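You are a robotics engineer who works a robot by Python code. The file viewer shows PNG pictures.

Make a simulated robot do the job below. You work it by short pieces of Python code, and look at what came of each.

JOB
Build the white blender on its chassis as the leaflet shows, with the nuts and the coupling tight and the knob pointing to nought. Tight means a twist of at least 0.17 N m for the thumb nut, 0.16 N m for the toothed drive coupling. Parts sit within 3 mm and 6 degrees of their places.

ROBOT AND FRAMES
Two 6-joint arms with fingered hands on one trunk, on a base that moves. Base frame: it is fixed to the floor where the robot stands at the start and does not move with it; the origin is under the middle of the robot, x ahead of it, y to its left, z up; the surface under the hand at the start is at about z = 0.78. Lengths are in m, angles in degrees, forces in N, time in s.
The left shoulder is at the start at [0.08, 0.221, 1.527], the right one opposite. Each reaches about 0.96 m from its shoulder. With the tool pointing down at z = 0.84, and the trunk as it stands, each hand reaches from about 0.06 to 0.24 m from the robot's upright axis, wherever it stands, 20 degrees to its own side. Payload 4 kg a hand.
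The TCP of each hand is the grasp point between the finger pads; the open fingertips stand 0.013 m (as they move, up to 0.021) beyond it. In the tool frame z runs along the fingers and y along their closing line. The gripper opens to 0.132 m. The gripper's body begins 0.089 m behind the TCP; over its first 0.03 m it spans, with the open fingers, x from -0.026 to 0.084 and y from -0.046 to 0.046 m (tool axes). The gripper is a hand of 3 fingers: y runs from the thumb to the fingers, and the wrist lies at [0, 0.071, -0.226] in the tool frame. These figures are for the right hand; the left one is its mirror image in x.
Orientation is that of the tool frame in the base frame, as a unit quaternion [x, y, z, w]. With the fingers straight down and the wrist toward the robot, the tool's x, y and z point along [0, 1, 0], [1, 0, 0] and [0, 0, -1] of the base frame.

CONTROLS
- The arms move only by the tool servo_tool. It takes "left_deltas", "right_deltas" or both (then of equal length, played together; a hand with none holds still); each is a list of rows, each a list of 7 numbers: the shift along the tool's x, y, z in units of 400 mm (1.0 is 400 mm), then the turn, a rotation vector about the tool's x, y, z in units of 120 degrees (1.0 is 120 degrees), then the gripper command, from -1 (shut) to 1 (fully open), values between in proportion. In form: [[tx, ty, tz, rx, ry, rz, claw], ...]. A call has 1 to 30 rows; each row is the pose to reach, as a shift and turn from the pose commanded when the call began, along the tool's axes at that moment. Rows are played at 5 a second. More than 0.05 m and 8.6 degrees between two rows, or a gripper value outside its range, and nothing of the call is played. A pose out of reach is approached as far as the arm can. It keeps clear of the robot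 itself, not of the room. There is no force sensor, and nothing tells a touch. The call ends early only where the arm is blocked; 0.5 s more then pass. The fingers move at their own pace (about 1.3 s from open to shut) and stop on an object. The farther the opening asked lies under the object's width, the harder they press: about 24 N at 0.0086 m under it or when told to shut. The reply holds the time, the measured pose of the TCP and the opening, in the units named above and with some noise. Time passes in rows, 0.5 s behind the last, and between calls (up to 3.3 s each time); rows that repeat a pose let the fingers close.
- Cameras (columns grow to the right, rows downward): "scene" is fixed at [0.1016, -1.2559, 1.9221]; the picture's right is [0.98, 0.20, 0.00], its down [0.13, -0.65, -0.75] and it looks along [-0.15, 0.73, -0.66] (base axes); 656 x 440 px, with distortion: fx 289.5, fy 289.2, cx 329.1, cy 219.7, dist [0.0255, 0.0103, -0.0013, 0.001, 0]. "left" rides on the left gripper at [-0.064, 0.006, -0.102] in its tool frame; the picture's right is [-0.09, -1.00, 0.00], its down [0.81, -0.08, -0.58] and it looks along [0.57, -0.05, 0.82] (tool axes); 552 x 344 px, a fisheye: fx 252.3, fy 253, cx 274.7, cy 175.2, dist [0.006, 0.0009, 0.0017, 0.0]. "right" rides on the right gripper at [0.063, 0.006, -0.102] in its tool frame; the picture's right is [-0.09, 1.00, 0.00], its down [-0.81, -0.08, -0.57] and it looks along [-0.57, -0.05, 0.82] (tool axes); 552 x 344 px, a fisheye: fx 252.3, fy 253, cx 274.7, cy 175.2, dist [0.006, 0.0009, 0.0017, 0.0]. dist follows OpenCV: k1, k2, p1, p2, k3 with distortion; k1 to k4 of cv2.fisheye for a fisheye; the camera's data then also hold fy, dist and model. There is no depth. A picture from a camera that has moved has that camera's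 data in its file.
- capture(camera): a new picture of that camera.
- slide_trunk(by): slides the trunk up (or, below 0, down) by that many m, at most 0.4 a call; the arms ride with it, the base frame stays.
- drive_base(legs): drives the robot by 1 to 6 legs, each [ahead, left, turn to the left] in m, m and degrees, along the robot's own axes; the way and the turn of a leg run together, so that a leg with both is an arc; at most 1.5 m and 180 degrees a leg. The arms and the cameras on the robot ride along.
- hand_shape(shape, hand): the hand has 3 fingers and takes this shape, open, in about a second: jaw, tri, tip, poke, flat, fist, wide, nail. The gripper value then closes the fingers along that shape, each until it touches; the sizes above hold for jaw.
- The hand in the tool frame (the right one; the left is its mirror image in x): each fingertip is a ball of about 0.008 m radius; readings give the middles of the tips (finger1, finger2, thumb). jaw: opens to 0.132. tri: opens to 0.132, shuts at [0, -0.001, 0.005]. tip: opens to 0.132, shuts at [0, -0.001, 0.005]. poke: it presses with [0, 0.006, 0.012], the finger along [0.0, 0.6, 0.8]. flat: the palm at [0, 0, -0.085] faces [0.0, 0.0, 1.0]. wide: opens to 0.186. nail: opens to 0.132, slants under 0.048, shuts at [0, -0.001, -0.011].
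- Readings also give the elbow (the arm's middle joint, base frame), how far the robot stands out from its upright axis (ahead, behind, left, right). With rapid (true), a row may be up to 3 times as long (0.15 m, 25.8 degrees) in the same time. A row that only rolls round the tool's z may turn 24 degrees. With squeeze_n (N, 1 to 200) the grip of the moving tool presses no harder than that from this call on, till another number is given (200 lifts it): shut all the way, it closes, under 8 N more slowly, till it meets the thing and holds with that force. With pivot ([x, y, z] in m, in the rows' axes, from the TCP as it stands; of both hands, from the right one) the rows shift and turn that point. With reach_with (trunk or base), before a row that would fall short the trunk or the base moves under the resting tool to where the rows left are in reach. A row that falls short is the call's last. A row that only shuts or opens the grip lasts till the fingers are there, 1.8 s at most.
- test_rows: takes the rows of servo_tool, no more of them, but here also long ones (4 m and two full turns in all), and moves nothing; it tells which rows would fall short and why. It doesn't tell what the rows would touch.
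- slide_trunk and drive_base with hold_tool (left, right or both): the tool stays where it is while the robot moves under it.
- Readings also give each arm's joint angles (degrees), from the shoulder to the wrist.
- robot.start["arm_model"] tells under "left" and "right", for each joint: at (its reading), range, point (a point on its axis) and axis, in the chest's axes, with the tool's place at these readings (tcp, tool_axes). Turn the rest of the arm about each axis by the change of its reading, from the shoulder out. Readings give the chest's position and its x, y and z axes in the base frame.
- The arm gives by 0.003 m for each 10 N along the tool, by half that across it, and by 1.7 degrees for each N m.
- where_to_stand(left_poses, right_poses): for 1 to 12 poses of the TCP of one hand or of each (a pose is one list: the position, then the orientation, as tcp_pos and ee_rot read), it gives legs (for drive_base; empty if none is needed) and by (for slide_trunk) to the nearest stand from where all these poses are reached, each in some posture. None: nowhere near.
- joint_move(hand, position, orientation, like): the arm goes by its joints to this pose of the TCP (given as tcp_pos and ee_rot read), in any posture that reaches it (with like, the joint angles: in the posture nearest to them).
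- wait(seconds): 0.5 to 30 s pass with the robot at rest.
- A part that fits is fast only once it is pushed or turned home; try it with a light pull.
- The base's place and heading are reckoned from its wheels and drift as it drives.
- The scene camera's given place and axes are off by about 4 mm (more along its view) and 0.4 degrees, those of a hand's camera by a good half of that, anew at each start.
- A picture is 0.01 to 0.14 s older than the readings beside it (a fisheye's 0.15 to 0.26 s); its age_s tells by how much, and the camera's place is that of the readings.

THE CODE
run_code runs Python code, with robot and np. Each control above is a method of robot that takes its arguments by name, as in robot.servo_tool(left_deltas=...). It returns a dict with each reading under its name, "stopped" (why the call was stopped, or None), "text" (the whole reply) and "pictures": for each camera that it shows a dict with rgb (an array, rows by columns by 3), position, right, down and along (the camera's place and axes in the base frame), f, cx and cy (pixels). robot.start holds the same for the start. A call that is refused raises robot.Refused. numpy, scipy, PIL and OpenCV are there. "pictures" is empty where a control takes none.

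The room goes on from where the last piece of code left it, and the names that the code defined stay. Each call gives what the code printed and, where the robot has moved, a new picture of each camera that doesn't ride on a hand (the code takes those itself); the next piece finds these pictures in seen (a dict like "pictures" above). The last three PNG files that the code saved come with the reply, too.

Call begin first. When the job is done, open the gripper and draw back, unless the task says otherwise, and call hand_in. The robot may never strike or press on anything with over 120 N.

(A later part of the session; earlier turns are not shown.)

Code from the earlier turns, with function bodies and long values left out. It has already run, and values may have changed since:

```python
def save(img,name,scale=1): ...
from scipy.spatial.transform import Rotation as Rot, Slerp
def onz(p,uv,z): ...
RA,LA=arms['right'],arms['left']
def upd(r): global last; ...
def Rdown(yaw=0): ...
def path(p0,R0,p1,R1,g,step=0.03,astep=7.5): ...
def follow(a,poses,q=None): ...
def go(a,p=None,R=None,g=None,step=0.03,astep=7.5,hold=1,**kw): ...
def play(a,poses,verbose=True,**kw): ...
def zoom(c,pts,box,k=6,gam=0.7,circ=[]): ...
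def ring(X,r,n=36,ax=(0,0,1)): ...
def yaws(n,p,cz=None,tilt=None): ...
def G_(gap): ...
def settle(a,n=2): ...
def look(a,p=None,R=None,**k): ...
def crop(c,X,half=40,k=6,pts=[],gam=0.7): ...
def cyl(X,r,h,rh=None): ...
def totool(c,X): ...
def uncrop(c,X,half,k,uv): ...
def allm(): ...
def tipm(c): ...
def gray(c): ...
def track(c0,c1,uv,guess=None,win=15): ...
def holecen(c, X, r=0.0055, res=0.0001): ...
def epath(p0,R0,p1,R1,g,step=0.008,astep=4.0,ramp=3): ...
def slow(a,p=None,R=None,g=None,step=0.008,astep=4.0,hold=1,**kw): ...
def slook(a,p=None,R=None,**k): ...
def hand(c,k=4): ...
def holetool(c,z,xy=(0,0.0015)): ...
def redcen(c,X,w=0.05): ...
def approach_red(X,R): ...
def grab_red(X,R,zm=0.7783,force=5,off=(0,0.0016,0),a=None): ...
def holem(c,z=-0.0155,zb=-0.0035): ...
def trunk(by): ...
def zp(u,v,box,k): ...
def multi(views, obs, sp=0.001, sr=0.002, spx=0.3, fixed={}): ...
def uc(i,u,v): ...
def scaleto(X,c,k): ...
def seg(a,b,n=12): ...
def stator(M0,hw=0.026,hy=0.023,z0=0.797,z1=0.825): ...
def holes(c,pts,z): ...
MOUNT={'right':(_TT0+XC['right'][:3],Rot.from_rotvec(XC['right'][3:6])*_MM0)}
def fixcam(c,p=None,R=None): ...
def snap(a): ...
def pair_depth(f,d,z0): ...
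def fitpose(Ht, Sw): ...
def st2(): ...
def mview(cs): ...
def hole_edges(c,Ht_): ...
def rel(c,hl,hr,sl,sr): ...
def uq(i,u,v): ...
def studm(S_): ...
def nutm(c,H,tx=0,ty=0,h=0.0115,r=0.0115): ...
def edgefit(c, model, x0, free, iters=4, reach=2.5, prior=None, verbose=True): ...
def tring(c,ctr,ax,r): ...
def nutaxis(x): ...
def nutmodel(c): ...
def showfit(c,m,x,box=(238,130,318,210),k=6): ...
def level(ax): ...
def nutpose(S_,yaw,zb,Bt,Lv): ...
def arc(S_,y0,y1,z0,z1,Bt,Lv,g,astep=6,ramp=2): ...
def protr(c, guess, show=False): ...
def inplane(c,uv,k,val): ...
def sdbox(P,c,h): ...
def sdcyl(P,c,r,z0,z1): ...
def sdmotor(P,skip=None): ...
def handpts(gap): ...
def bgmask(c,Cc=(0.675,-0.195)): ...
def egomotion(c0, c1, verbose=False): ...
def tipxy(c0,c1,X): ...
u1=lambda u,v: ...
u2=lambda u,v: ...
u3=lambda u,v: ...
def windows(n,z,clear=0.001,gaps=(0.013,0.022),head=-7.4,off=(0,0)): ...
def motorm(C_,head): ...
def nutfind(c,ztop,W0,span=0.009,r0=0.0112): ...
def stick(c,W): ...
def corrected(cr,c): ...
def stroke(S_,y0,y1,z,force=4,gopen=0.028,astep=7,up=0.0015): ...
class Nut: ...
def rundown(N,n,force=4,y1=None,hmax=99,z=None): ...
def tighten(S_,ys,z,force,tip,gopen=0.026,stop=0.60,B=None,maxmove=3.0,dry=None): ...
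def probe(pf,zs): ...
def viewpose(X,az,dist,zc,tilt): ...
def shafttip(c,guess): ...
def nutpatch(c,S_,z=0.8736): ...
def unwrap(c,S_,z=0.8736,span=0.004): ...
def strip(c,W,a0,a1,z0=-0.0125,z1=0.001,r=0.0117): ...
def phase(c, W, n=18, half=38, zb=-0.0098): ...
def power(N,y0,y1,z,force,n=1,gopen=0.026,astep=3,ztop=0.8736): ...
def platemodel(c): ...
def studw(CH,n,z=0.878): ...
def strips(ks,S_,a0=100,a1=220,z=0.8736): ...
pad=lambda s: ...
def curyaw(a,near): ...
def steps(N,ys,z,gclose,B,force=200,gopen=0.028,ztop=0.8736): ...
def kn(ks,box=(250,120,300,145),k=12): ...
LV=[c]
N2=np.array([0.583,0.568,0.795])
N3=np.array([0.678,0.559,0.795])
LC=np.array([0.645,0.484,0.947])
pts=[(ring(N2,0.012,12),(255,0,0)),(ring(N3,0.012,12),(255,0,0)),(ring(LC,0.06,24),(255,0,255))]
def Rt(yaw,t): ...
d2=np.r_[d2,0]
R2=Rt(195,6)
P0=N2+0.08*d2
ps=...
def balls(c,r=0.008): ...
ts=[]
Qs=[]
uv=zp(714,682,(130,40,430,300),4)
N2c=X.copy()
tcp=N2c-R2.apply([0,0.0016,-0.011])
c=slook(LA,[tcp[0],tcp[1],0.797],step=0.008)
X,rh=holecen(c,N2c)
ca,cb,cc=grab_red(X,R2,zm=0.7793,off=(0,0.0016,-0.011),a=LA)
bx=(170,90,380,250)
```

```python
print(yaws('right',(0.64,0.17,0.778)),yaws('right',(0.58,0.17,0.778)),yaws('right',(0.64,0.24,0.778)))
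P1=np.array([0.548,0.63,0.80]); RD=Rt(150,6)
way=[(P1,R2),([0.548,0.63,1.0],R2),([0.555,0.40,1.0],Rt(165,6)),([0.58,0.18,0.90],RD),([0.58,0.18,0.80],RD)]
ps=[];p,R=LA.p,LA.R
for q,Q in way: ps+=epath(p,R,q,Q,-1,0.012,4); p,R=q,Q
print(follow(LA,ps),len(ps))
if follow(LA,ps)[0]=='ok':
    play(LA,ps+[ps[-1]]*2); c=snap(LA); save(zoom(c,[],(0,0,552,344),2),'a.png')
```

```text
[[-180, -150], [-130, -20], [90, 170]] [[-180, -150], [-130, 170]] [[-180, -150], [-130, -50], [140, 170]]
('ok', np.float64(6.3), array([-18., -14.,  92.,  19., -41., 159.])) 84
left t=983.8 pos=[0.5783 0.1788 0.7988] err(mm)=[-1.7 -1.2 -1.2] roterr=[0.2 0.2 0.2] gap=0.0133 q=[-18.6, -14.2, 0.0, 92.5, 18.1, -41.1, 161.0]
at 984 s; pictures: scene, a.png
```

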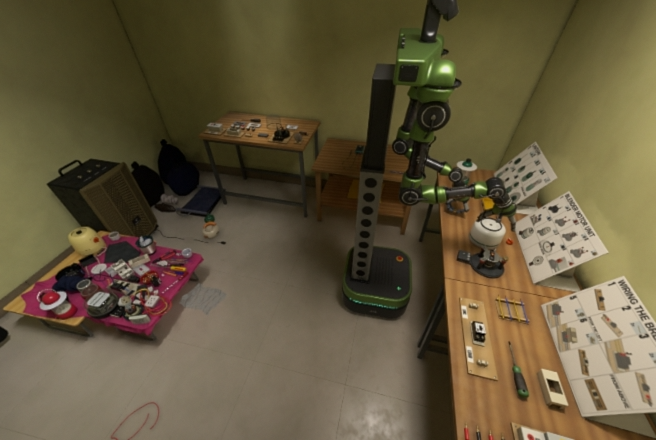

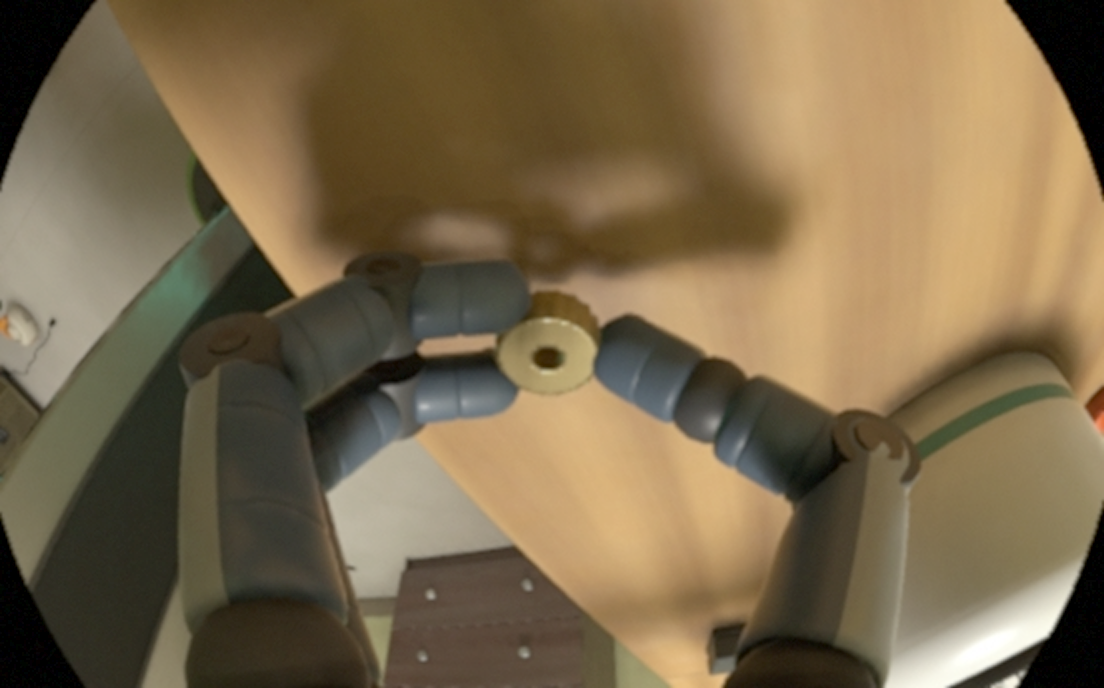

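```python
def putdown(a,xy,zm,gap=0.035,up=0.03):
    slow(a,[xy[0],xy[1],zm+0.006],step=0.006,hold=2)
    for i in range(4):
        e=a.mp[2]-zm
        if e<0.0006: break
        slow(a,a.p-[0,0,min(e,0.004)+0.0003],step=0.002,hold=2)
        if a.p[2]<zm-0.0015: break
    play(a,[(a.p,a.R,G_(gap))]*4,verbose=False); c1=snap(a)
    c2=slook(a,a.p+[0,0,up],step=0.008)
    return c1,c2
c1,c2=putdown(LA,(0.575,0.16),0.7793)
X=c2['cp']+c2['cR'].apply([0,0.0016,-0.011]); X[2]=0.795; NA,rh=holecen(c2,X); print('nut A',NA,rh)
d3=(N3-LC)[:2]; d3/=np.linalg.norm(d3); d3=np.r_[d3,0]; N3c=N3+[0.0035,0,0]
R3=Rt(148,11); P0=N3c+0.08*d3
way=[([0.58,0.18,0.90],LA.R),([0.57,0.30,1.04],Rt(155,6)),([0.62,0.62,1.04],R3),([P0[0],P0[1],1.0],R3),([P0[0],P0[1],0.83],R3)]
ps=[];p,R=LA.p,LA.R
for q,Q in way: ps+=path(p,R,q,Q,LA.g,0.03); p,R=q,Q
f=follow(LA,ps+path(p,R,[N3c[0],N3c[1],0.778],R3,LA.g)); print(f)
if f[0]=='ok':
    play(LA,ps+[ps[-1]]*3); c=snap(LA); save(zoom(c,cyl(N3c,0.01175,0.0133,0.0033),(0,0,552,344),2),'b.png')
save(np.hstack([zoom(k,[],bx,3) for k in (c1,c2)]),'a.png')
```

```text
left t=985.7 pos=[0.5726 0.16   0.7861] err(mm)=[-2.4  0.   0.8] roterr=[0.2 0.2 0.2] gap=0.0133 q=[-22.6, -13.2, 0.0, 89.2, 15.3, -37.7, 165.9]
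left t=987.2 pos=[0.5736 0.1602 0.7796] err(mm)=[-1.4  0.2 -1.4] roterr=[0.1 0.1 0.2] gap=0.0133 q=[-22.7, -12.8, 0.0, 88.0, 15.5, -36.9, 165.6]
left t=990.8 pos=[0.5736 0.1596 0.8106] err(mm)=[-1.4 -0.4 -0.4] roterr=[0.1 0.1 0.2] gap=0.0343 q=[-22.7, -14.3, 0.0, 94.6, 13.9, -41.8, 167.7]
nut A [0.5745 0.1606 0.795 ] 0.0036931800205698096
('fail', 31, 36, array([ 43.,  36.,  35.,  43., -75.,  96.]))
at 991 s; pictures: scene, a.png
```

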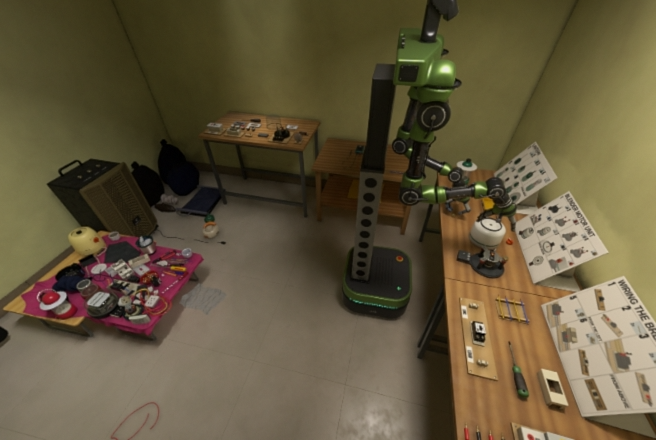

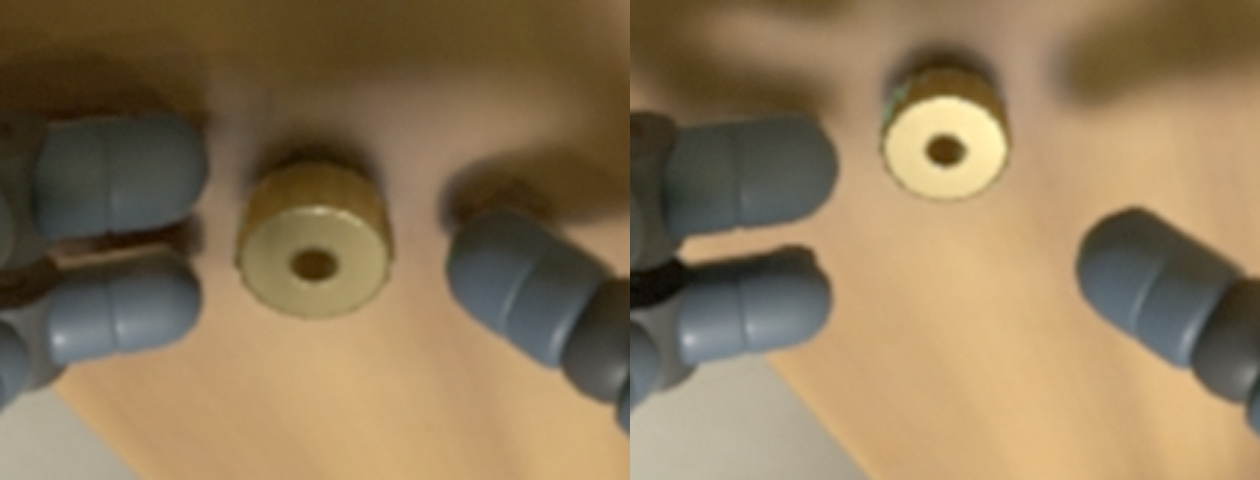

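```python
go(RA,[0.70,-0.10,1.05]); go(LA,[0.59,0.20,0.92]); go(LA,[0.60,0.24,1.0])
trunk(-0.06)
way=[([0.60,0.30,1.04],Rt(158,8)),([0.62,0.62,1.04],Rt(155,11)),([P0[0],P0[1],0.98],R3),([P0[0],P0[1],0.83],R3)]
ps=[];p,R=LA.p,LA.R
for q,Q in way: ps+=path(p,R,q,Q,LA.g,0.03); p,R=q,Q
f=follow(LA,ps+path(p,R,[N3c[0],N3c[1],0.778],R3,LA.g)); print(f)
if f[0]=='ok':
    play(LA,ps+[ps[-1]]*3); c=snap(LA); save(zoom(c,cyl(N3c,0.01175,0.0133,0.0033),(0,0,552,344),2),'b.png')
```

```text
right t=991.9 pos=[ 0.706  -0.0991  1.0488] err(mm)=[ 6.   0.9 -1.2] roterr=[-0.1 -0.2  0.2] gap=0.1313 q=[1.5, -1.2, 0.0, 121.4, -1.1, -77.8, -156.1]
left t=993.2 pos=[0.5889 0.2013 0.9208] err(mm)=[-1.1  1.3  0.8] roterr=[0.1 0.1 0.2] gap=0.0347 q=[-13.6, -16.3, 0.0, 114.7, 17.0, -61.7, 162.6]
left t=994.4 pos=[0.5986 0.242  1.    ] err(mm)=[-1.4  2.   0. ] roterr=[0.1 0.1 0.2] gap=0.0347 q=[-5.0, -13.6, 0.0, 126.0, 20.6, -77.5, 159.0]
right t=995.8 pos=[ 0.7049 -0.1002  0.9888] err(mm)=[ 4.9 -0.2 -1.2] roterr=[-0.1 -0.2  0.2] gap=0.1313 q=[1.6, -1.1, 0.0, 121.4, -1.1, -77.8, -156.2]
left t=995.8 pos=[0.599  0.2413 0.941 ] err(mm)=[-1.   1.3  1. ] roterr=[0.1 0.1 0.2] gap=0.0347 q=[-5.0, -13.6, 0.0, 126.0, 20.6, -77.6, 159.0]
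[0.1926, 0.099, 1.4444] [-0.694, 0.146]
('ok', np.float64(2.3), array([ 40.,  20.,  58.,  42., -78., 103.]))
left t=1001.7 pos=[0.7106 0.6334 0.8313] err(mm)=[-3.1  1.2  1.3] roterr=[-0.1 -0.   0.3] gap=0.0347 q=[43.8, 30.7, 0.0, 51.0, 41.8, -82.7, 102.2]
at 1002 s; pictures: scene, b.png
```

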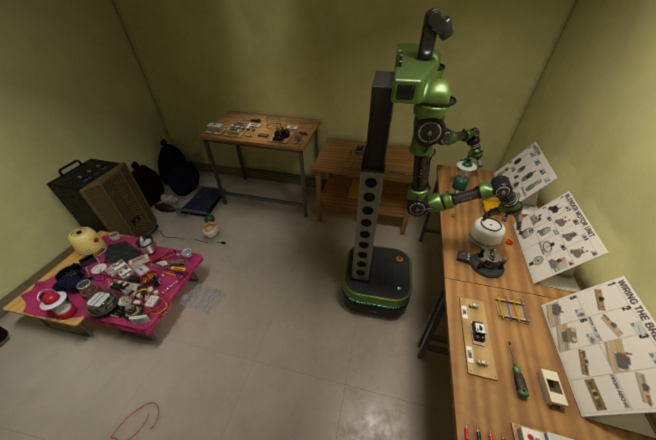

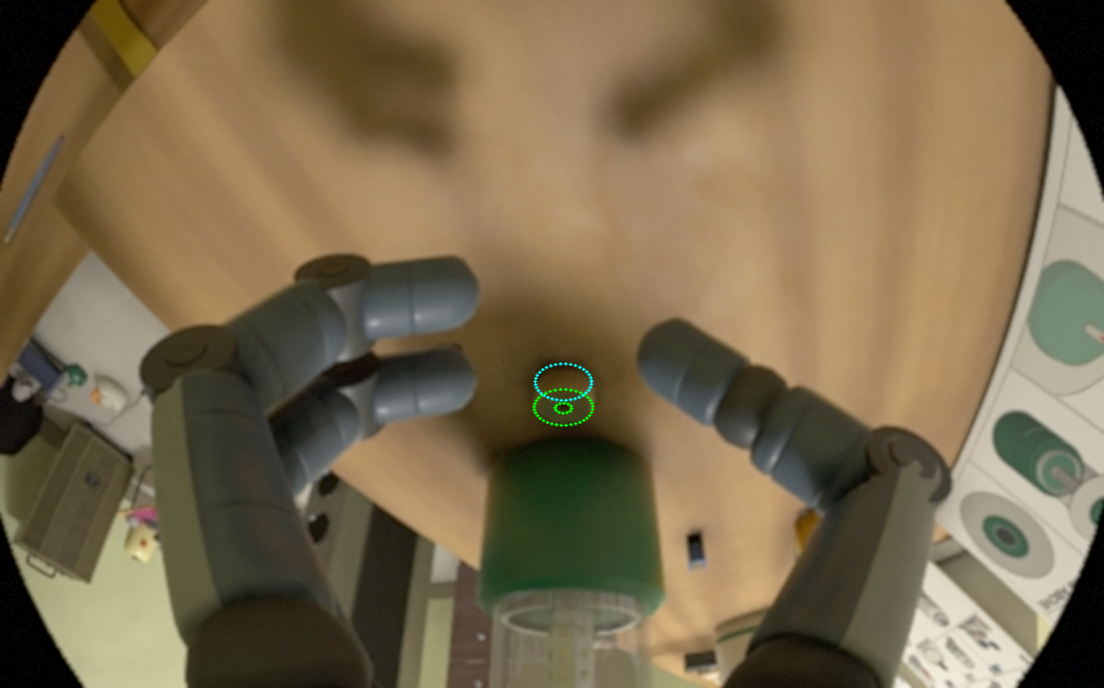

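```python
X,rh=holecen(c,N3c); print(X,rh)
xin=R3.apply([1,0,0]); xin[2]=0; xin/=np.linalg.norm(xin)
tcp=X-R3.apply([0,0.0016,-0.011])
p=tcp-0.04*xin
c=slook(LA,[p[0],p[1],0.786],step=0.01); X,rh=holecen(c,X); print(X,rh,totool(c,X))
tcp=X-R3.apply([0,0.0016,-0.011]); p=tcp-0.015*xin
c2=slook(LA,[p[0],p[1],0.786],step=0.006); X2,rh=holecen(c2,X); print(X2,rh,totool(c2,X2))
save(np.vstack([zoom(k,[(ring(X,0.01175,16),(0,255,0))],(100,90,460,344),3) for k in (c,c2)]),'a.png')
```

```text
[0.6821 0.5599 0.795 ] 0.003062255585926218
left t=1004.0 pos=[0.7019 0.5935 0.7844] err(mm)=[-1.6  2.3 -1.6] roterr=[-0.1 -0.   0.3] gap=0.0347 q=[41.3, 26.1, 0.0, 50.6, 42.5, -77.4, 100.7]
[0.6805 0.558  0.795 ] 0.0031529062337117613 [ 0.0413  0.0019 -0.0011]
left t=1005.9 pos=[0.6866 0.5699 0.7849] err(mm)=[-2.1  1.8 -1.1] roterr=[-0.1 -0.   0.3] gap=0.0347 q=[40.4, 20.5, 0.0, 59.5, 42.1, -79.2, 103.6]
[0.6808 0.5581 0.795 ] 0.003133411632137486 [ 0.0142  0.0015 -0.0064]
at 1006 s; pictures: scene, a.png
```

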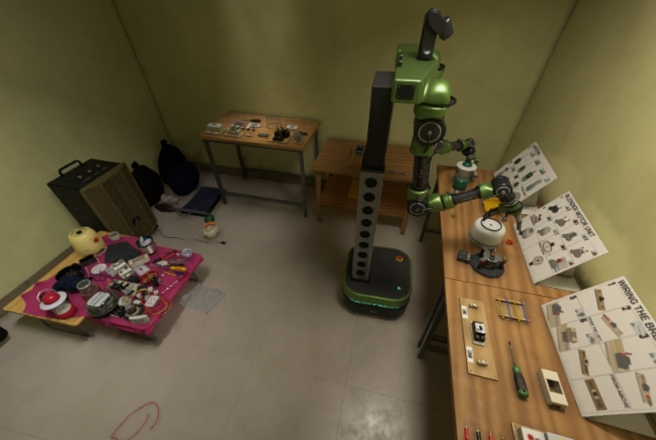

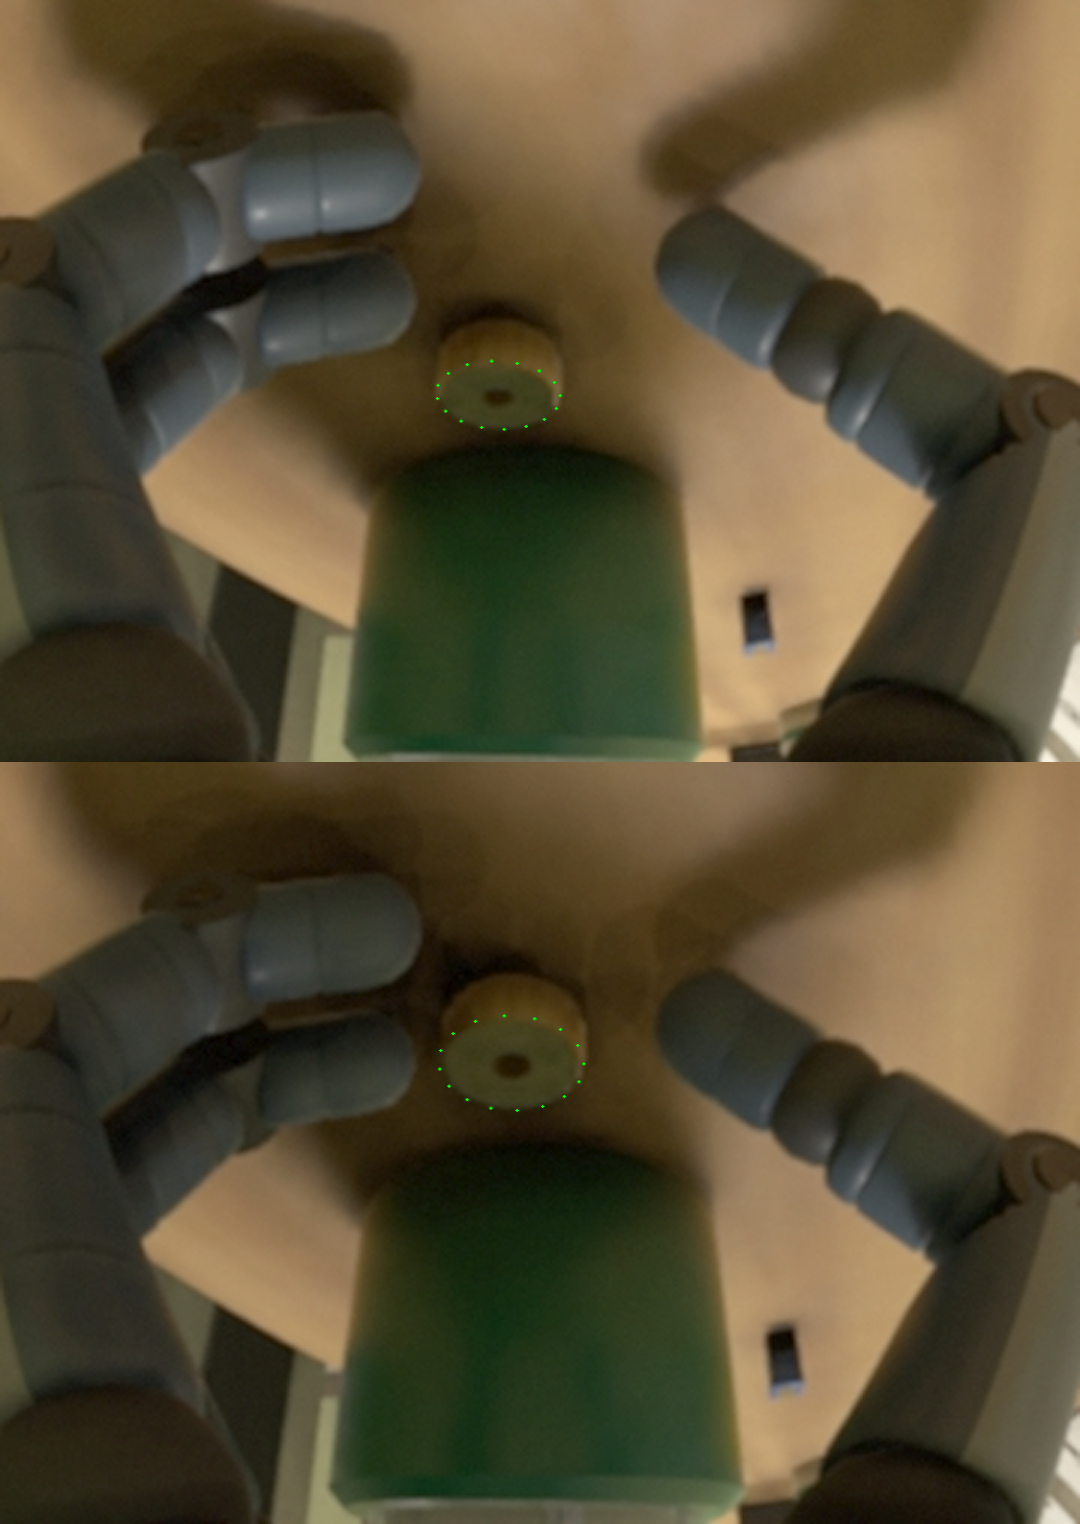

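```python
X=X2; tcp=X-R3.apply([0,0.0016,-0.011])
slow(LA,[tcp[0],tcp[1],0.785],step=0.004,hold=2)
for i in range(4):
    e=LA.mp[2]-0.7803
    if e<0.0006: break
    slow(LA,LA.p-[0,0,min(e,0.004)+0.0003],step=0.002,hold=2)
    if LA.p[2]<0.779: break
ca=snap(LA); play(LA,[(LA.p,LA.R,-1)]*3,squeeze_n=5); settle(LA); cb=snap(LA); print(LA.tips)
slow(LA,LA.p+[0,0,0.004],step=0.002); cc=slook(LA,LA.p-0.06*xin+[0,0,0.002],step=0.006)
save(np.vstack([np.hstack([zoom(k,[],bx,3) for k in (c2,ca)]),np.hstack([zoom(k,[],bx,3) for k in (cb,cc)])]),'a.png')
```

```text
left t=1007.6 pos=[0.6795 0.5584 0.7843] err(mm)=[-1.5  2.9 -0.7] roterr=[-0.1 -0.   0.3] gap=0.0347 q=[40.0, 17.8, 0.0, 63.2, 42.0, -79.7, 104.6]
left t=1009.1 pos=[0.678  0.5588 0.7814] err(mm)=[-3.   3.3  0.7] roterr=[-0.1 -0.   0.3] gap=0.0347 q=[40.0, 18.0, 0.0, 62.5, 42.0, -79.3, 104.2]
left t=1010.4 pos=[0.6778 0.5587 0.779 ] err(mm)=[-3.2  3.2 -0.3] roterr=[ 0.  -0.1  0.3] gap=0.035 q=[40.0, 18.1, 0.0, 62.0, 42.0, -79.0, 104.0]
left t=1011.6 pos=[0.6778 0.5588 0.7791] err(mm)=[-3.2  3.3 -0.2] roterr=[ 0.  -0.1  0.3] gap=0.0141 q=[40.0, 18.1, 0.0, 62.0, 42.1, -79.0, 103.9]
[[-0.0123  0.0159 -0.0111]
 [ 0.0129  0.0173 -0.0112]
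 [-0.0003 -0.015  -0.0124]]
left t=1013.5 pos=[0.678  0.5581 0.7826] err(mm)=[-3.   2.6 -0.7] roterr=[-0.1 -0.   0.3] gap=0.0149 q=[39.9, 17.8, 0.0, 62.9, 42.0, -79.5, 104.5]
left t=1016.8 pos=[0.7102 0.6097 0.7862] err(mm)=[-2.6  3.3  0.9] roterr=[-0.1 -0.   0.3] gap=0.0149 q=[42.0, 30.1, 0.0, 44.2, 42.8, -76.1, 98.5]
at 1017 s; pictures: scene, a.png
```

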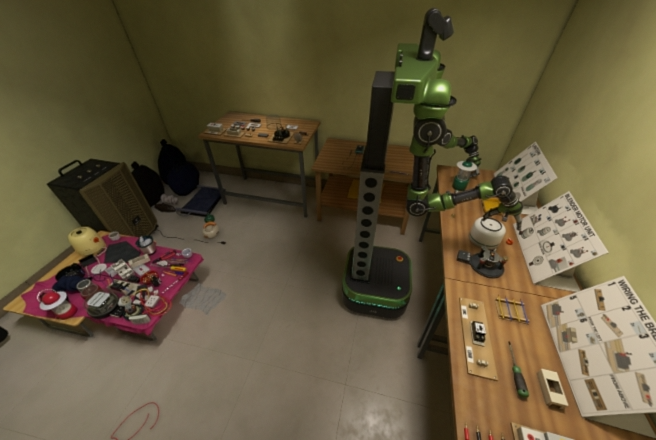

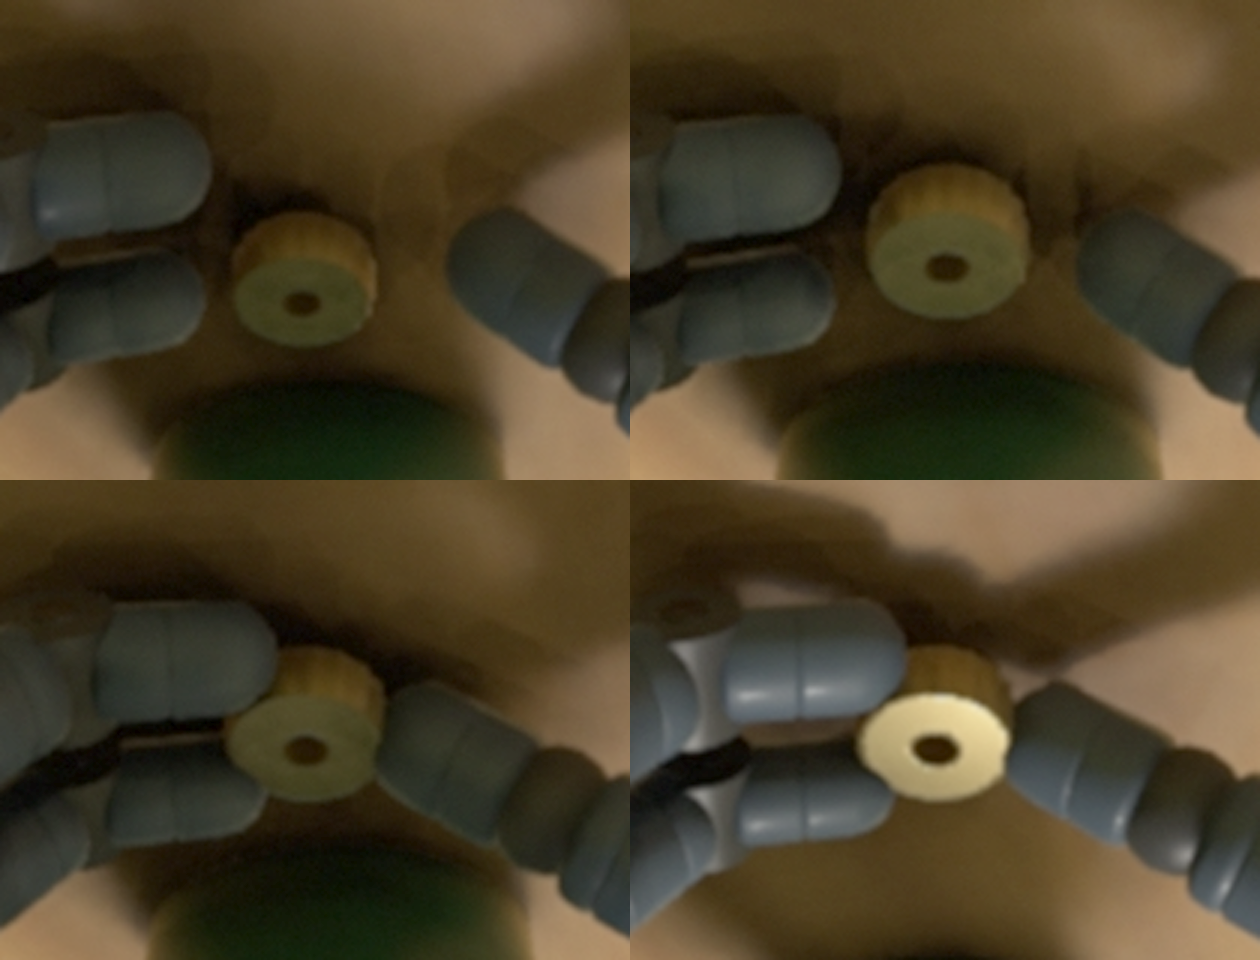

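```python
c1,c2=putdown(LA,LA.p[:2]+[-0.03,0.015],0.7800,up=0.018)
X=c2['cp']+c2['cR'].apply([0,0.0016,-0.011]); X[2]=0.795; X,rh=holecen(c2,X); print(X,rh)
R3b=Rt(155,2); tcp=X-R3b.apply([0,0.0016,-0.011])
c=slook(LA,[tcp[0],tcp[1],0.797],R3b); X,rh=holecen(c,X); print(X,rh)
ca,cb,cc=grab_red(X,R3b,zm=0.7786,off=(0,0.0016,-0.011),a=LA)
save(np.vstack([np.hstack([zoom(k,[],bx,3) for k in (c,ca)]),np.hstack([zoom(k,[],bx,3) for k in (cb,cc)])]),'a.png')
```

```text
left t=1018.9 pos=[0.6804 0.6235 0.7863] err(mm)=[-2.4  2.1  0.3] roterr=[-0.1 -0.   0.3] gap=0.0144 q=[45.3, 27.3, 0.0, 48.8, 42.2, -79.6, 97.4]
left t=1020.4 pos=[0.6806 0.6239 0.7801] err(mm)=[-2.2  2.5 -1.6] roterr=[-0.1 -0.   0.3] gap=0.0144 q=[45.3, 27.6, 0.0, 47.5, 42.3, -78.8, 96.7]
left t=1023.7 pos=[0.6781 0.625  0.8001] err(mm)=[-4.7  3.6  0.4] roterr=[ 0.  -0.1  0.3] gap=0.0348 q=[45.4, 26.1, 0.0, 53.3, 41.8, -82.1, 99.5]
[0.6836 0.6228 0.795 ] 0.0036400067412750993
left t=1025.2 pos=[0.6804 0.6227 0.798 ] err(mm)=[-4.5  0.9  1. ] roterr=[0.1 0.1 0.5] gap=0.0348 q=[43.9, 17.8, 0.0, 66.2, 39.3, -73.3, 103.8]
[0.6831 0.6236 0.795 ] 0.003647214023469951
left t=1026.7 pos=[0.6819 0.6248 0.7849] err(mm)=[-2.5  2.3 -0.2] roterr=[0.1 0.1 0.5] gap=0.0348 q=[44.1, 18.5, 0.0, 63.2, 39.8, -71.6, 102.1]
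left t=1028.2 pos=[0.6827 0.6253 0.7805] err(mm)=[-1.7  2.8 -0.3] roterr=[0.1 0.1 0.5] gap=0.0348 q=[44.0, 18.8, 0.0, 61.9, 40.0, -70.8, 101.5]
left t=1029.3 pos=[0.6813 0.6258 0.7786] err(mm)=[-3.1  3.3  0. ] roterr=[0.1 0.1 0.5] gap=0.0348 q=[44.1, 18.8, 0.0, 61.6, 40.1, -70.6, 101.3]
left t=1030.8 pos=[0.6813 0.6258 0.7785] err(mm)=[-3.1  3.3 -0.1] roterr=[0.1 0.1 0.5] gap=0.0144 q=[44.1, 18.8, 0.0, 61.6, 40.1, -70.6, 101.3]
[[-0.0119  0.0146 -0.0115]
 [ 0.0121  0.0161 -0.0112]
 [ 0.0001 -0.0165 -0.0123]]
left t=1033.0 pos=[0.6823 0.6243 0.7904] err(mm)=[-2.1  1.8 -0.2] roterr=[0.1 0.1 0.5] gap=0.0144 q=[44.0, 18.2, 0.0, 64.5, 39.6, -72.3, 102.8]
at 1033 s; pictures: scene, a.png
```

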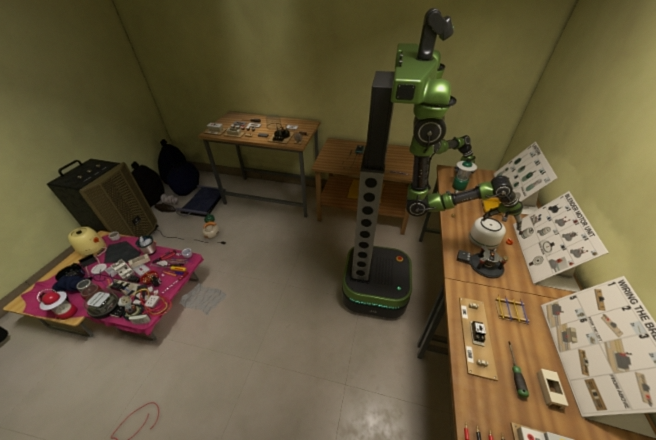

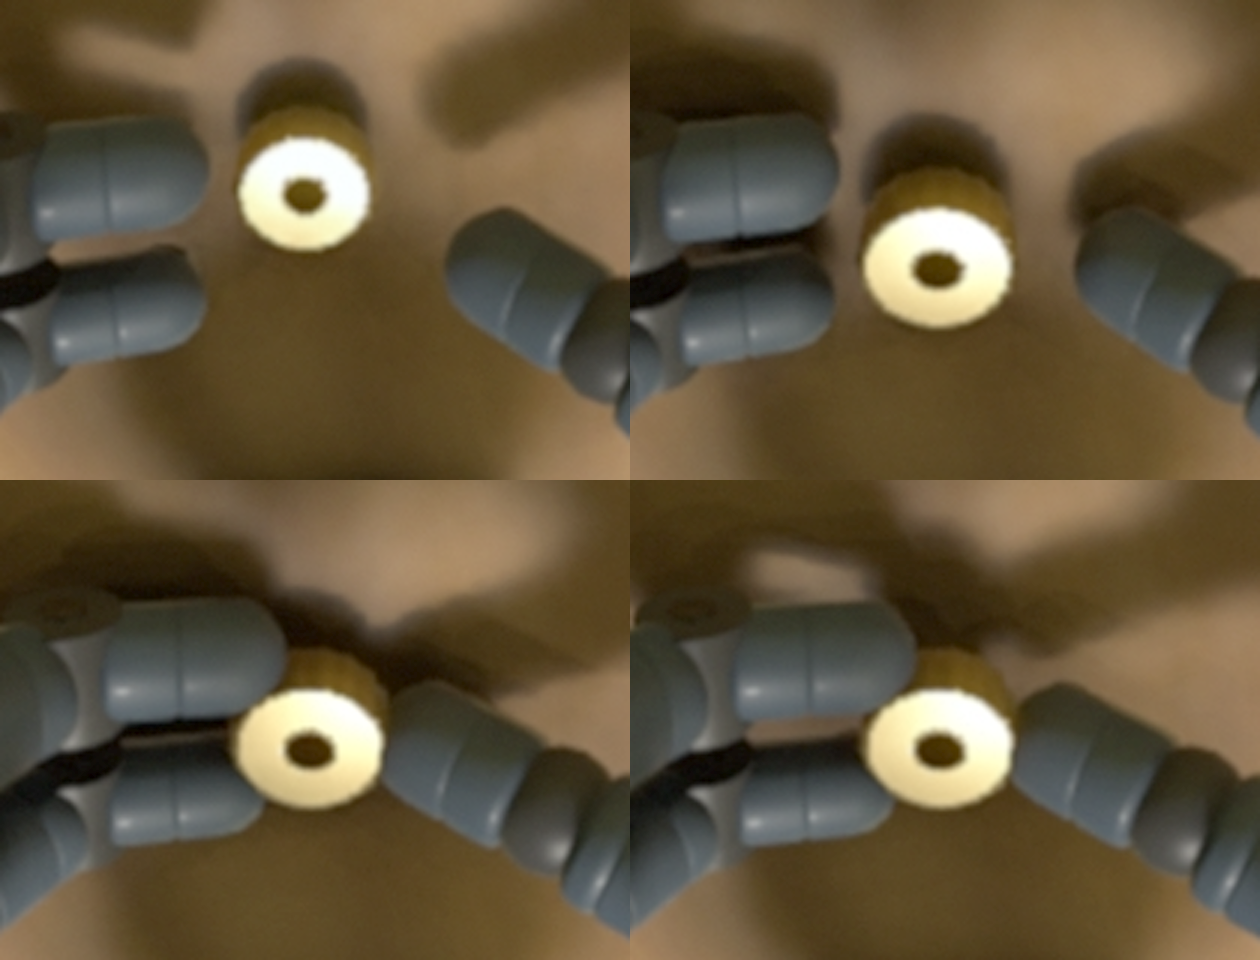

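```python
print(yaws('right',(0.625,0.17,0.778),1.58),yaws('right',(0.625,0.17,0.778),1.54),yaws('right',(0.575,0.16,0.778),1.58))
RD=Rt(100,2)
way=[([0.66,0.645,0.80],LA.R),([0.58,0.65,1.0],Rt(165,2)),([0.555,0.42,1.0],Rt(160,2)),([0.625,0.22,0.95],Rt(135,2)),([0.625,0.175,0.85],RD),([0.625,0.175,0.80],RD)]
ps=[];p,R=LA.p,LA.R
for q,Q in way: ps+=epath(p,R,q,Q,-1,0.012,4); p,R=q,Q
f=follow(LA,ps); print(f,len(ps))
if f[0]=='ok':
    play(LA,ps+[ps[-1]]*2); c=snap(LA); save(zoom(c,[],(0,0,552,344),2),'a.png')
```

```text
[[-180, -150], [-130, -80], [160, 170]] [[-180, -150], [-130, -40], [120, 170]] [[-180, -150], [-130, -40], [130, 170]]
('ok', np.float64(10.6), array([-12.,  -3.,  93.,  39., -77., 108.])) 87
left t=1051.8 pos=[0.6252 0.1761 0.7995] err(mm)=[ 0.2  1.1 -0.5] roterr=[0.3 0.2 0.2] gap=0.014 q=[-12.0, -3.5, 0.0, 92.9, 38.2, -77.4, 108.2]
at 1052 s; pictures: scene, a.png
```

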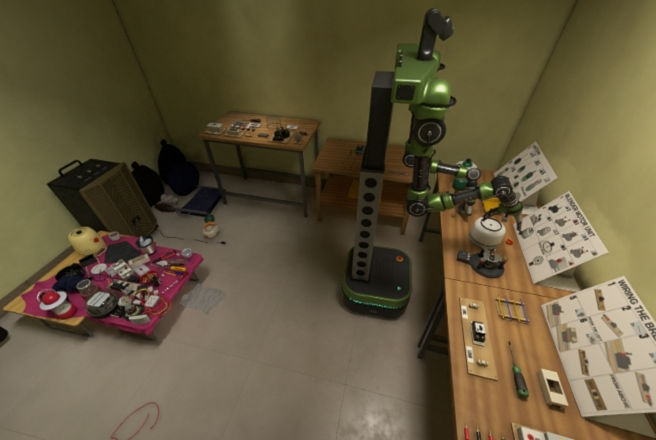

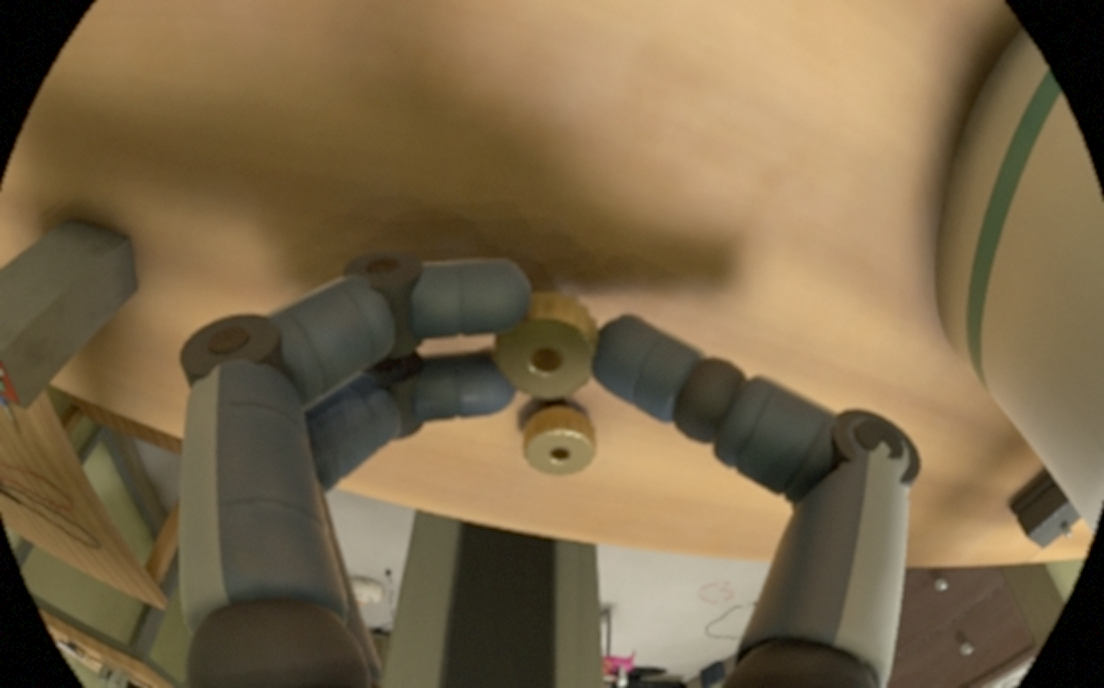

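```python
c1,c2=putdown(LA,(0.625,0.175),0.7786)
X=c2['cp']+c2['cR'].apply([0,0.0016,-0.011]); X[2]=0.795; NB,rh=holecen(c2,X); print('nut B',NB,rh)
go(LA,[0.63,0.20,0.90],Rt(120,0)); go(LA,[0.68,0.27,0.92],Rt(130,0))
trunk(0.136)
print(RA.p,LA.p)
go(LA,[0.66,0.42,1.08],Rt(130,0))
ok=go(RA,[0.71,-0.2,1.0],Rdown(120),g=G_(0.1))
c=look(RA,[0.71,-0.2,0.94],Rdown(88))
CH=edgefit(c,platemodel(c),[686,-199.5,-12,860.5],[0,1,2,3]); CHV=c
pts=[(P[m],(0,255,0)) for P,m in platemodel(c)(CH)]
save(crop(c,np.array([CH[0]/1e3,CH[1]/1e3,0.86]),110,4,pts),'a.png')
```

```text
left t=1053.3 pos=[0.6238 0.1774 0.7842] err(mm)=[-1.2  2.4 -0.4] roterr=[0.3 0.2 0.2] gap=0.0139 q=[-12.0, -3.3, 0.0, 90.2, 38.6, -75.3, 106.6]
left t=1054.8 pos=[0.6233 0.177  0.78  ] err(mm)=[-1.7  2.  -0.3] roterr=[0.3 0.2 0.2] gap=0.0139 q=[-12.0, -3.1, 0.0, 89.3, 38.7, -74.7, 106.1]
left t=1055.9 pos=[0.6245 0.176  0.7777] err(mm)=[-0.5  1.  -0.9] roterr=[0.3 0.2 0.2] gap=0.0139 q=[-12.0, -3.0, 0.0, 89.1, 38.8, -74.7, 105.9]
left t=1059.6 pos=[0.6229 0.1768 0.8075] err(mm)=[-2.1  1.8 -1.1] roterr=[0.3 0.2 0.2] gap=0.0353 q=[-12.1, -3.7, 0.0, 94.5, 38.0, -78.4, 109.1]
nut B [0.6249 0.1771 0.795 ] 0.0038767255692380956
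left t=1060.9 pos=[0.6275 0.2034 0.8998] err(mm)=[-2.5  3.4 -0.2] roterr=[-0.1  0.1  0.4] gap=0.0353 q=[-10.1, -7.8, 0.0, 114.0, 30.1, -79.3, 131.7]
left t=1062.1 pos=[0.6787 0.2739 0.9183] err(mm)=[-1.3  3.9 -1.7] roterr=[0.1 0.  0.2] gap=0.0353 q=[0.9, -2.0, 0.0, 111.3, 30.1, -82.5, 132.3]
right t=1064.3 pos=[ 0.705  -0.0999  1.1241] err(mm)=[ 5.   0.1 -1.9] roterr=[-0.1 -0.2  0.2] gap=0.1313 q=[1.6, -1.1, 0.0, 121.7, -1.1, -78.1, -156.2]
left t=1064.3 pos=[0.6776 0.2733 1.0526] err(mm)=[-2.4  3.3 -3.4] roterr=[ 0.3 -0.   0.2] gap=0.0353 q=[0.7, -2.0, 0.0, 111.5, 29.9, -82.6, 132.6]
[0.1934, 0.0982, 1.577] [-0.83, 0.01]
[ 0.7   -0.1    1.126] [0.68  0.27  1.056]
left t=1066.0 pos=[0.6562 0.4257 1.0812] err(mm)=[-3.8  5.7  1.2] roterr=[ 0.1 -0.1  0.2] gap=0.0353 q=[24.8, 1.0, 0.0, 113.0, 38.9, -98.9, 116.7]
right t=1067.9 pos=[ 0.7154 -0.2007  0.9977] err(mm)=[ 5.4 -0.7 -2.3] roterr=[-0.3 -0.3  0. ] gap=0.1009 q=[2.6, 3.7, 0.0, 95.6, -34.1, -77.2, -121.3]
right t=1069.6 pos=[ 0.7176 -0.1991  0.94  ] err(mm)=[7.6 0.9 0. ] roterr=[-0.2 -0.1 -0.1] gap=0.1009 q=[1.1, 10.2, 0.0, 78.0, -40.2, -89.4, -87.8]
fit [ 684.07 -196.83  -14.64  861.05] rms 0.4
at 1070 s; pictures: scene, a.png
```

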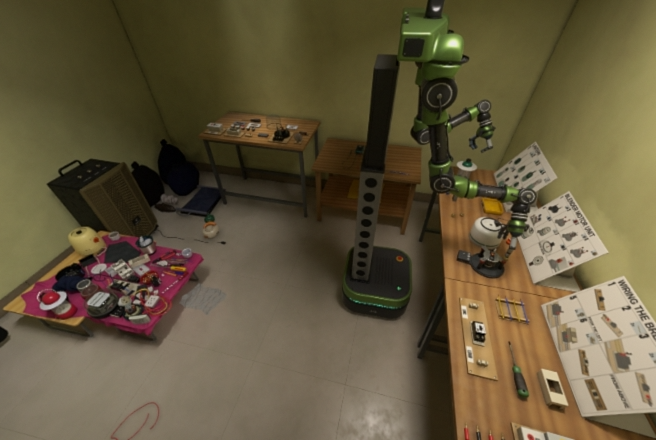

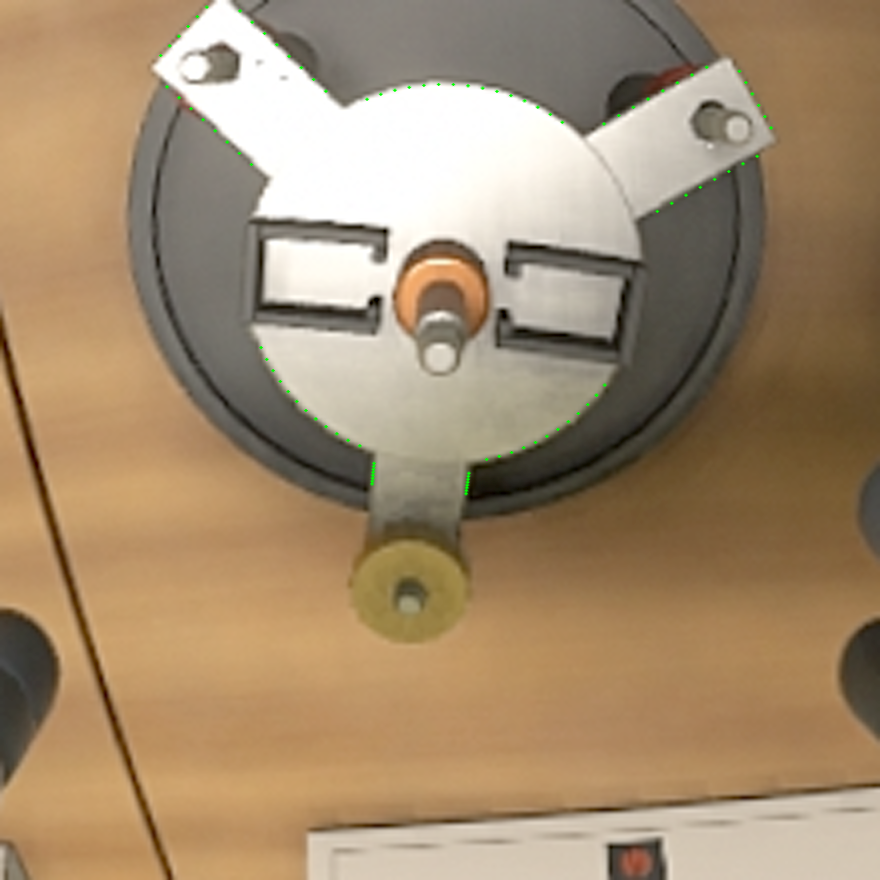

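```python
SL=studw(CH,'L');SR=studw(CH,'R');print(SL,SR)
go(RA,[0.70,-0.17,0.98])
r=robot.hand_shape(shape='nail',hand='right'); upd(r); RA.g=1.0
g=G_(0.035); RP=Rdown(150)
def route(a,way,g,step=0.03,astep=7.5,sl=False):
    ps=[];p,R=a.p,a.R
    for q,Q in way:
        ps+=(epath(p,R,q,Q,g,step,astep) if sl else path(p,R,q,Q,g,step,astep)); p,R=q,Q
    return ps
way=[([0.60,0.0,0.96],Rdown(130)),([NA[0],NA[1],0.88],RP),([NA[0],NA[1],0.83],RP)]
ps=route(RA,way,g); f=follow(RA,ps+path(ps[-1][0],RP,[NA[0],NA[1],0.778],RP,g)); print(f)
if f[0]=='ok':
    play(RA,ps+[ps[-1]]*3); c=snap(RA); X,rh=holecen(c,NA-[0.005,0,0],r=0.008); X,rh=holecen(c,X); print(X,rh)
    save(zoom(c,cyl(X,0.01175,0.0133,0.0033),(0,0,552,344),2),'a.png')
```

```text
[ 0.6602 -0.1473  0.878 ] [ 0.639  -0.2283  0.878 ]
right t=1070.9 pos=[ 0.7066 -0.1712  0.9804] err(mm)=[ 6.6 -1.2  0.4] roterr=[-0.2  0.  -0.1] gap=0.1009 q=[-2.6, 8.3, 0.0, 87.1, -40.4, -97.2, -89.6]
('ok', np.float64(19.0), array([-52.,  16.,  40., -47., -60., -71.]))
right t=1076.0 pos=[0.5805 0.1618 0.8279] err(mm)=[ 6.   1.2 -2.1] roterr=[-0.2  0.1  0. ] gap=0.0343 q=[-52.0, 9.0, 0.0, 59.9, -43.0, -69.2, -81.8]
[0.5676 0.1633 0.795 ] 0.004093777653473844
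at 1076 s; pictures: scene, a.png
```

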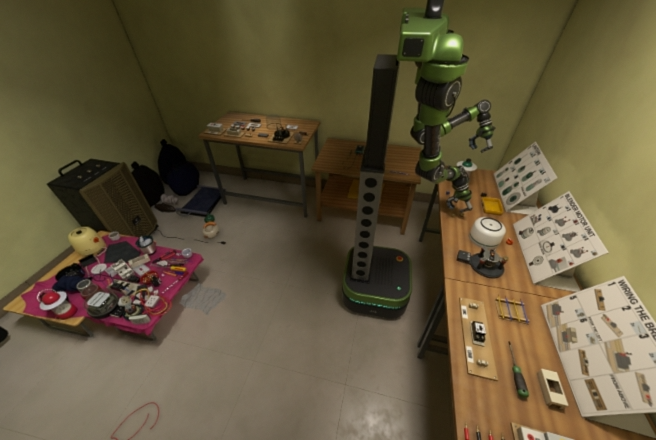

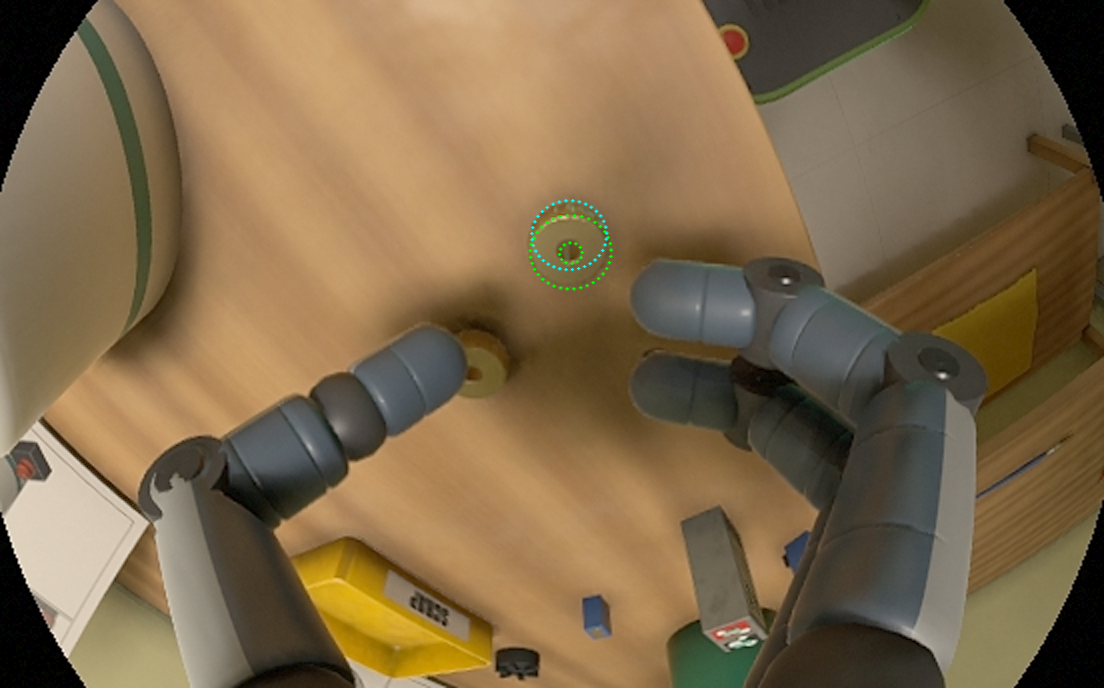

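```python
tcp=X-RP.apply([0,0.0016,0])
c2=slook(RA,[tcp[0],tcp[1],0.799],step=0.008); X,x,s=nutfind(c2,0.795,X,span=0.004); print(X,x,s)
ca,cb,cc=grab_red(X,RP,zm=0.7783)
xn=edgefit(cc,nutmodel(cc),[0,2,-16,0,0,11.2,3.3,10,11.75],[0,1,2,3,4])
pts=[(P[m],(0,255,0)) for P,m in nutmodel(cc)(xn)]
save(np.vstack([np.hstack([zoom(k,[],bx,3) for k in (c2,ca)]),np.hstack([zoom(cb,[],bx,3),zoom(cc,pts,bx,3)])]),'a.png')
```

```text
right t=1078.4 pos=[0.5737 0.1613 0.7985] err(mm)=[ 4.7 -1.2 -0.5] roterr=[-0.2  0.1  0. ] gap=0.0343 q=[-52.6, 11.9, 0.0, 50.0, -44.9, -64.6, -76.1]
[0.5678 0.1631 0.795 ] [ 0.1107  1.3958  4.     11.2496] 1.5901602506637573
right t=1080.0 pos=[0.5753 0.1616 0.7824] err(mm)=[ 6.1 -0.7 -2.4] roterr=[-0.2  0.1  0. ] gap=0.0343 q=[-52.6, 14.3, 0.0, 43.5, -46.5, -61.7, -72.8]
right t=1081.6 pos=[0.5758 0.162  0.7791] err(mm)=[ 6.6 -0.3 -1.4] roterr=[-0.2  0.1  0. ] gap=0.0345 q=[-52.5, 15.2, 0.0, 41.4, -47.0, -60.8, -71.7]
right t=1082.5 pos=[0.5757 0.162  0.7787] err(mm)=[ 6.5 -0.3 -0.7] roterr=[-0.2  0.1  0. ] gap=0.0347 q=[-52.6, 15.2, 0.0, 41.2, -47.1, -60.7, -71.6]
right t=1084.3 pos=[0.5755 0.1612 0.7787] err(mm)=[ 6.3 -1.1 -0.7] roterr=[-0.2  0.1  0. ] gap=0.0154 q=[-52.6, 15.3, 0.0, 41.1, -47.1, -60.6, -71.5]
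[[ 0.0123  0.016  -0.0115]
 [-0.012   0.0139 -0.0112]
 [-0.0002 -0.017  -0.013 ]]
right t=1086.5 pos=[0.5747 0.1604 0.7878] err(mm)=[ 5.5 -1.9 -3.6] roterr=[-0.2  0.1  0. ] gap=0.0149 q=[-52.7, 13.4, 0.0, 46.2, -45.8, -62.9, -74.1]
fit [ -0.88   1.84 -15.41  -3.2   -2.13  11.2    3.3   10.    11.75] rms 0.36
at 1087 s; pictures: scene, a.png
```

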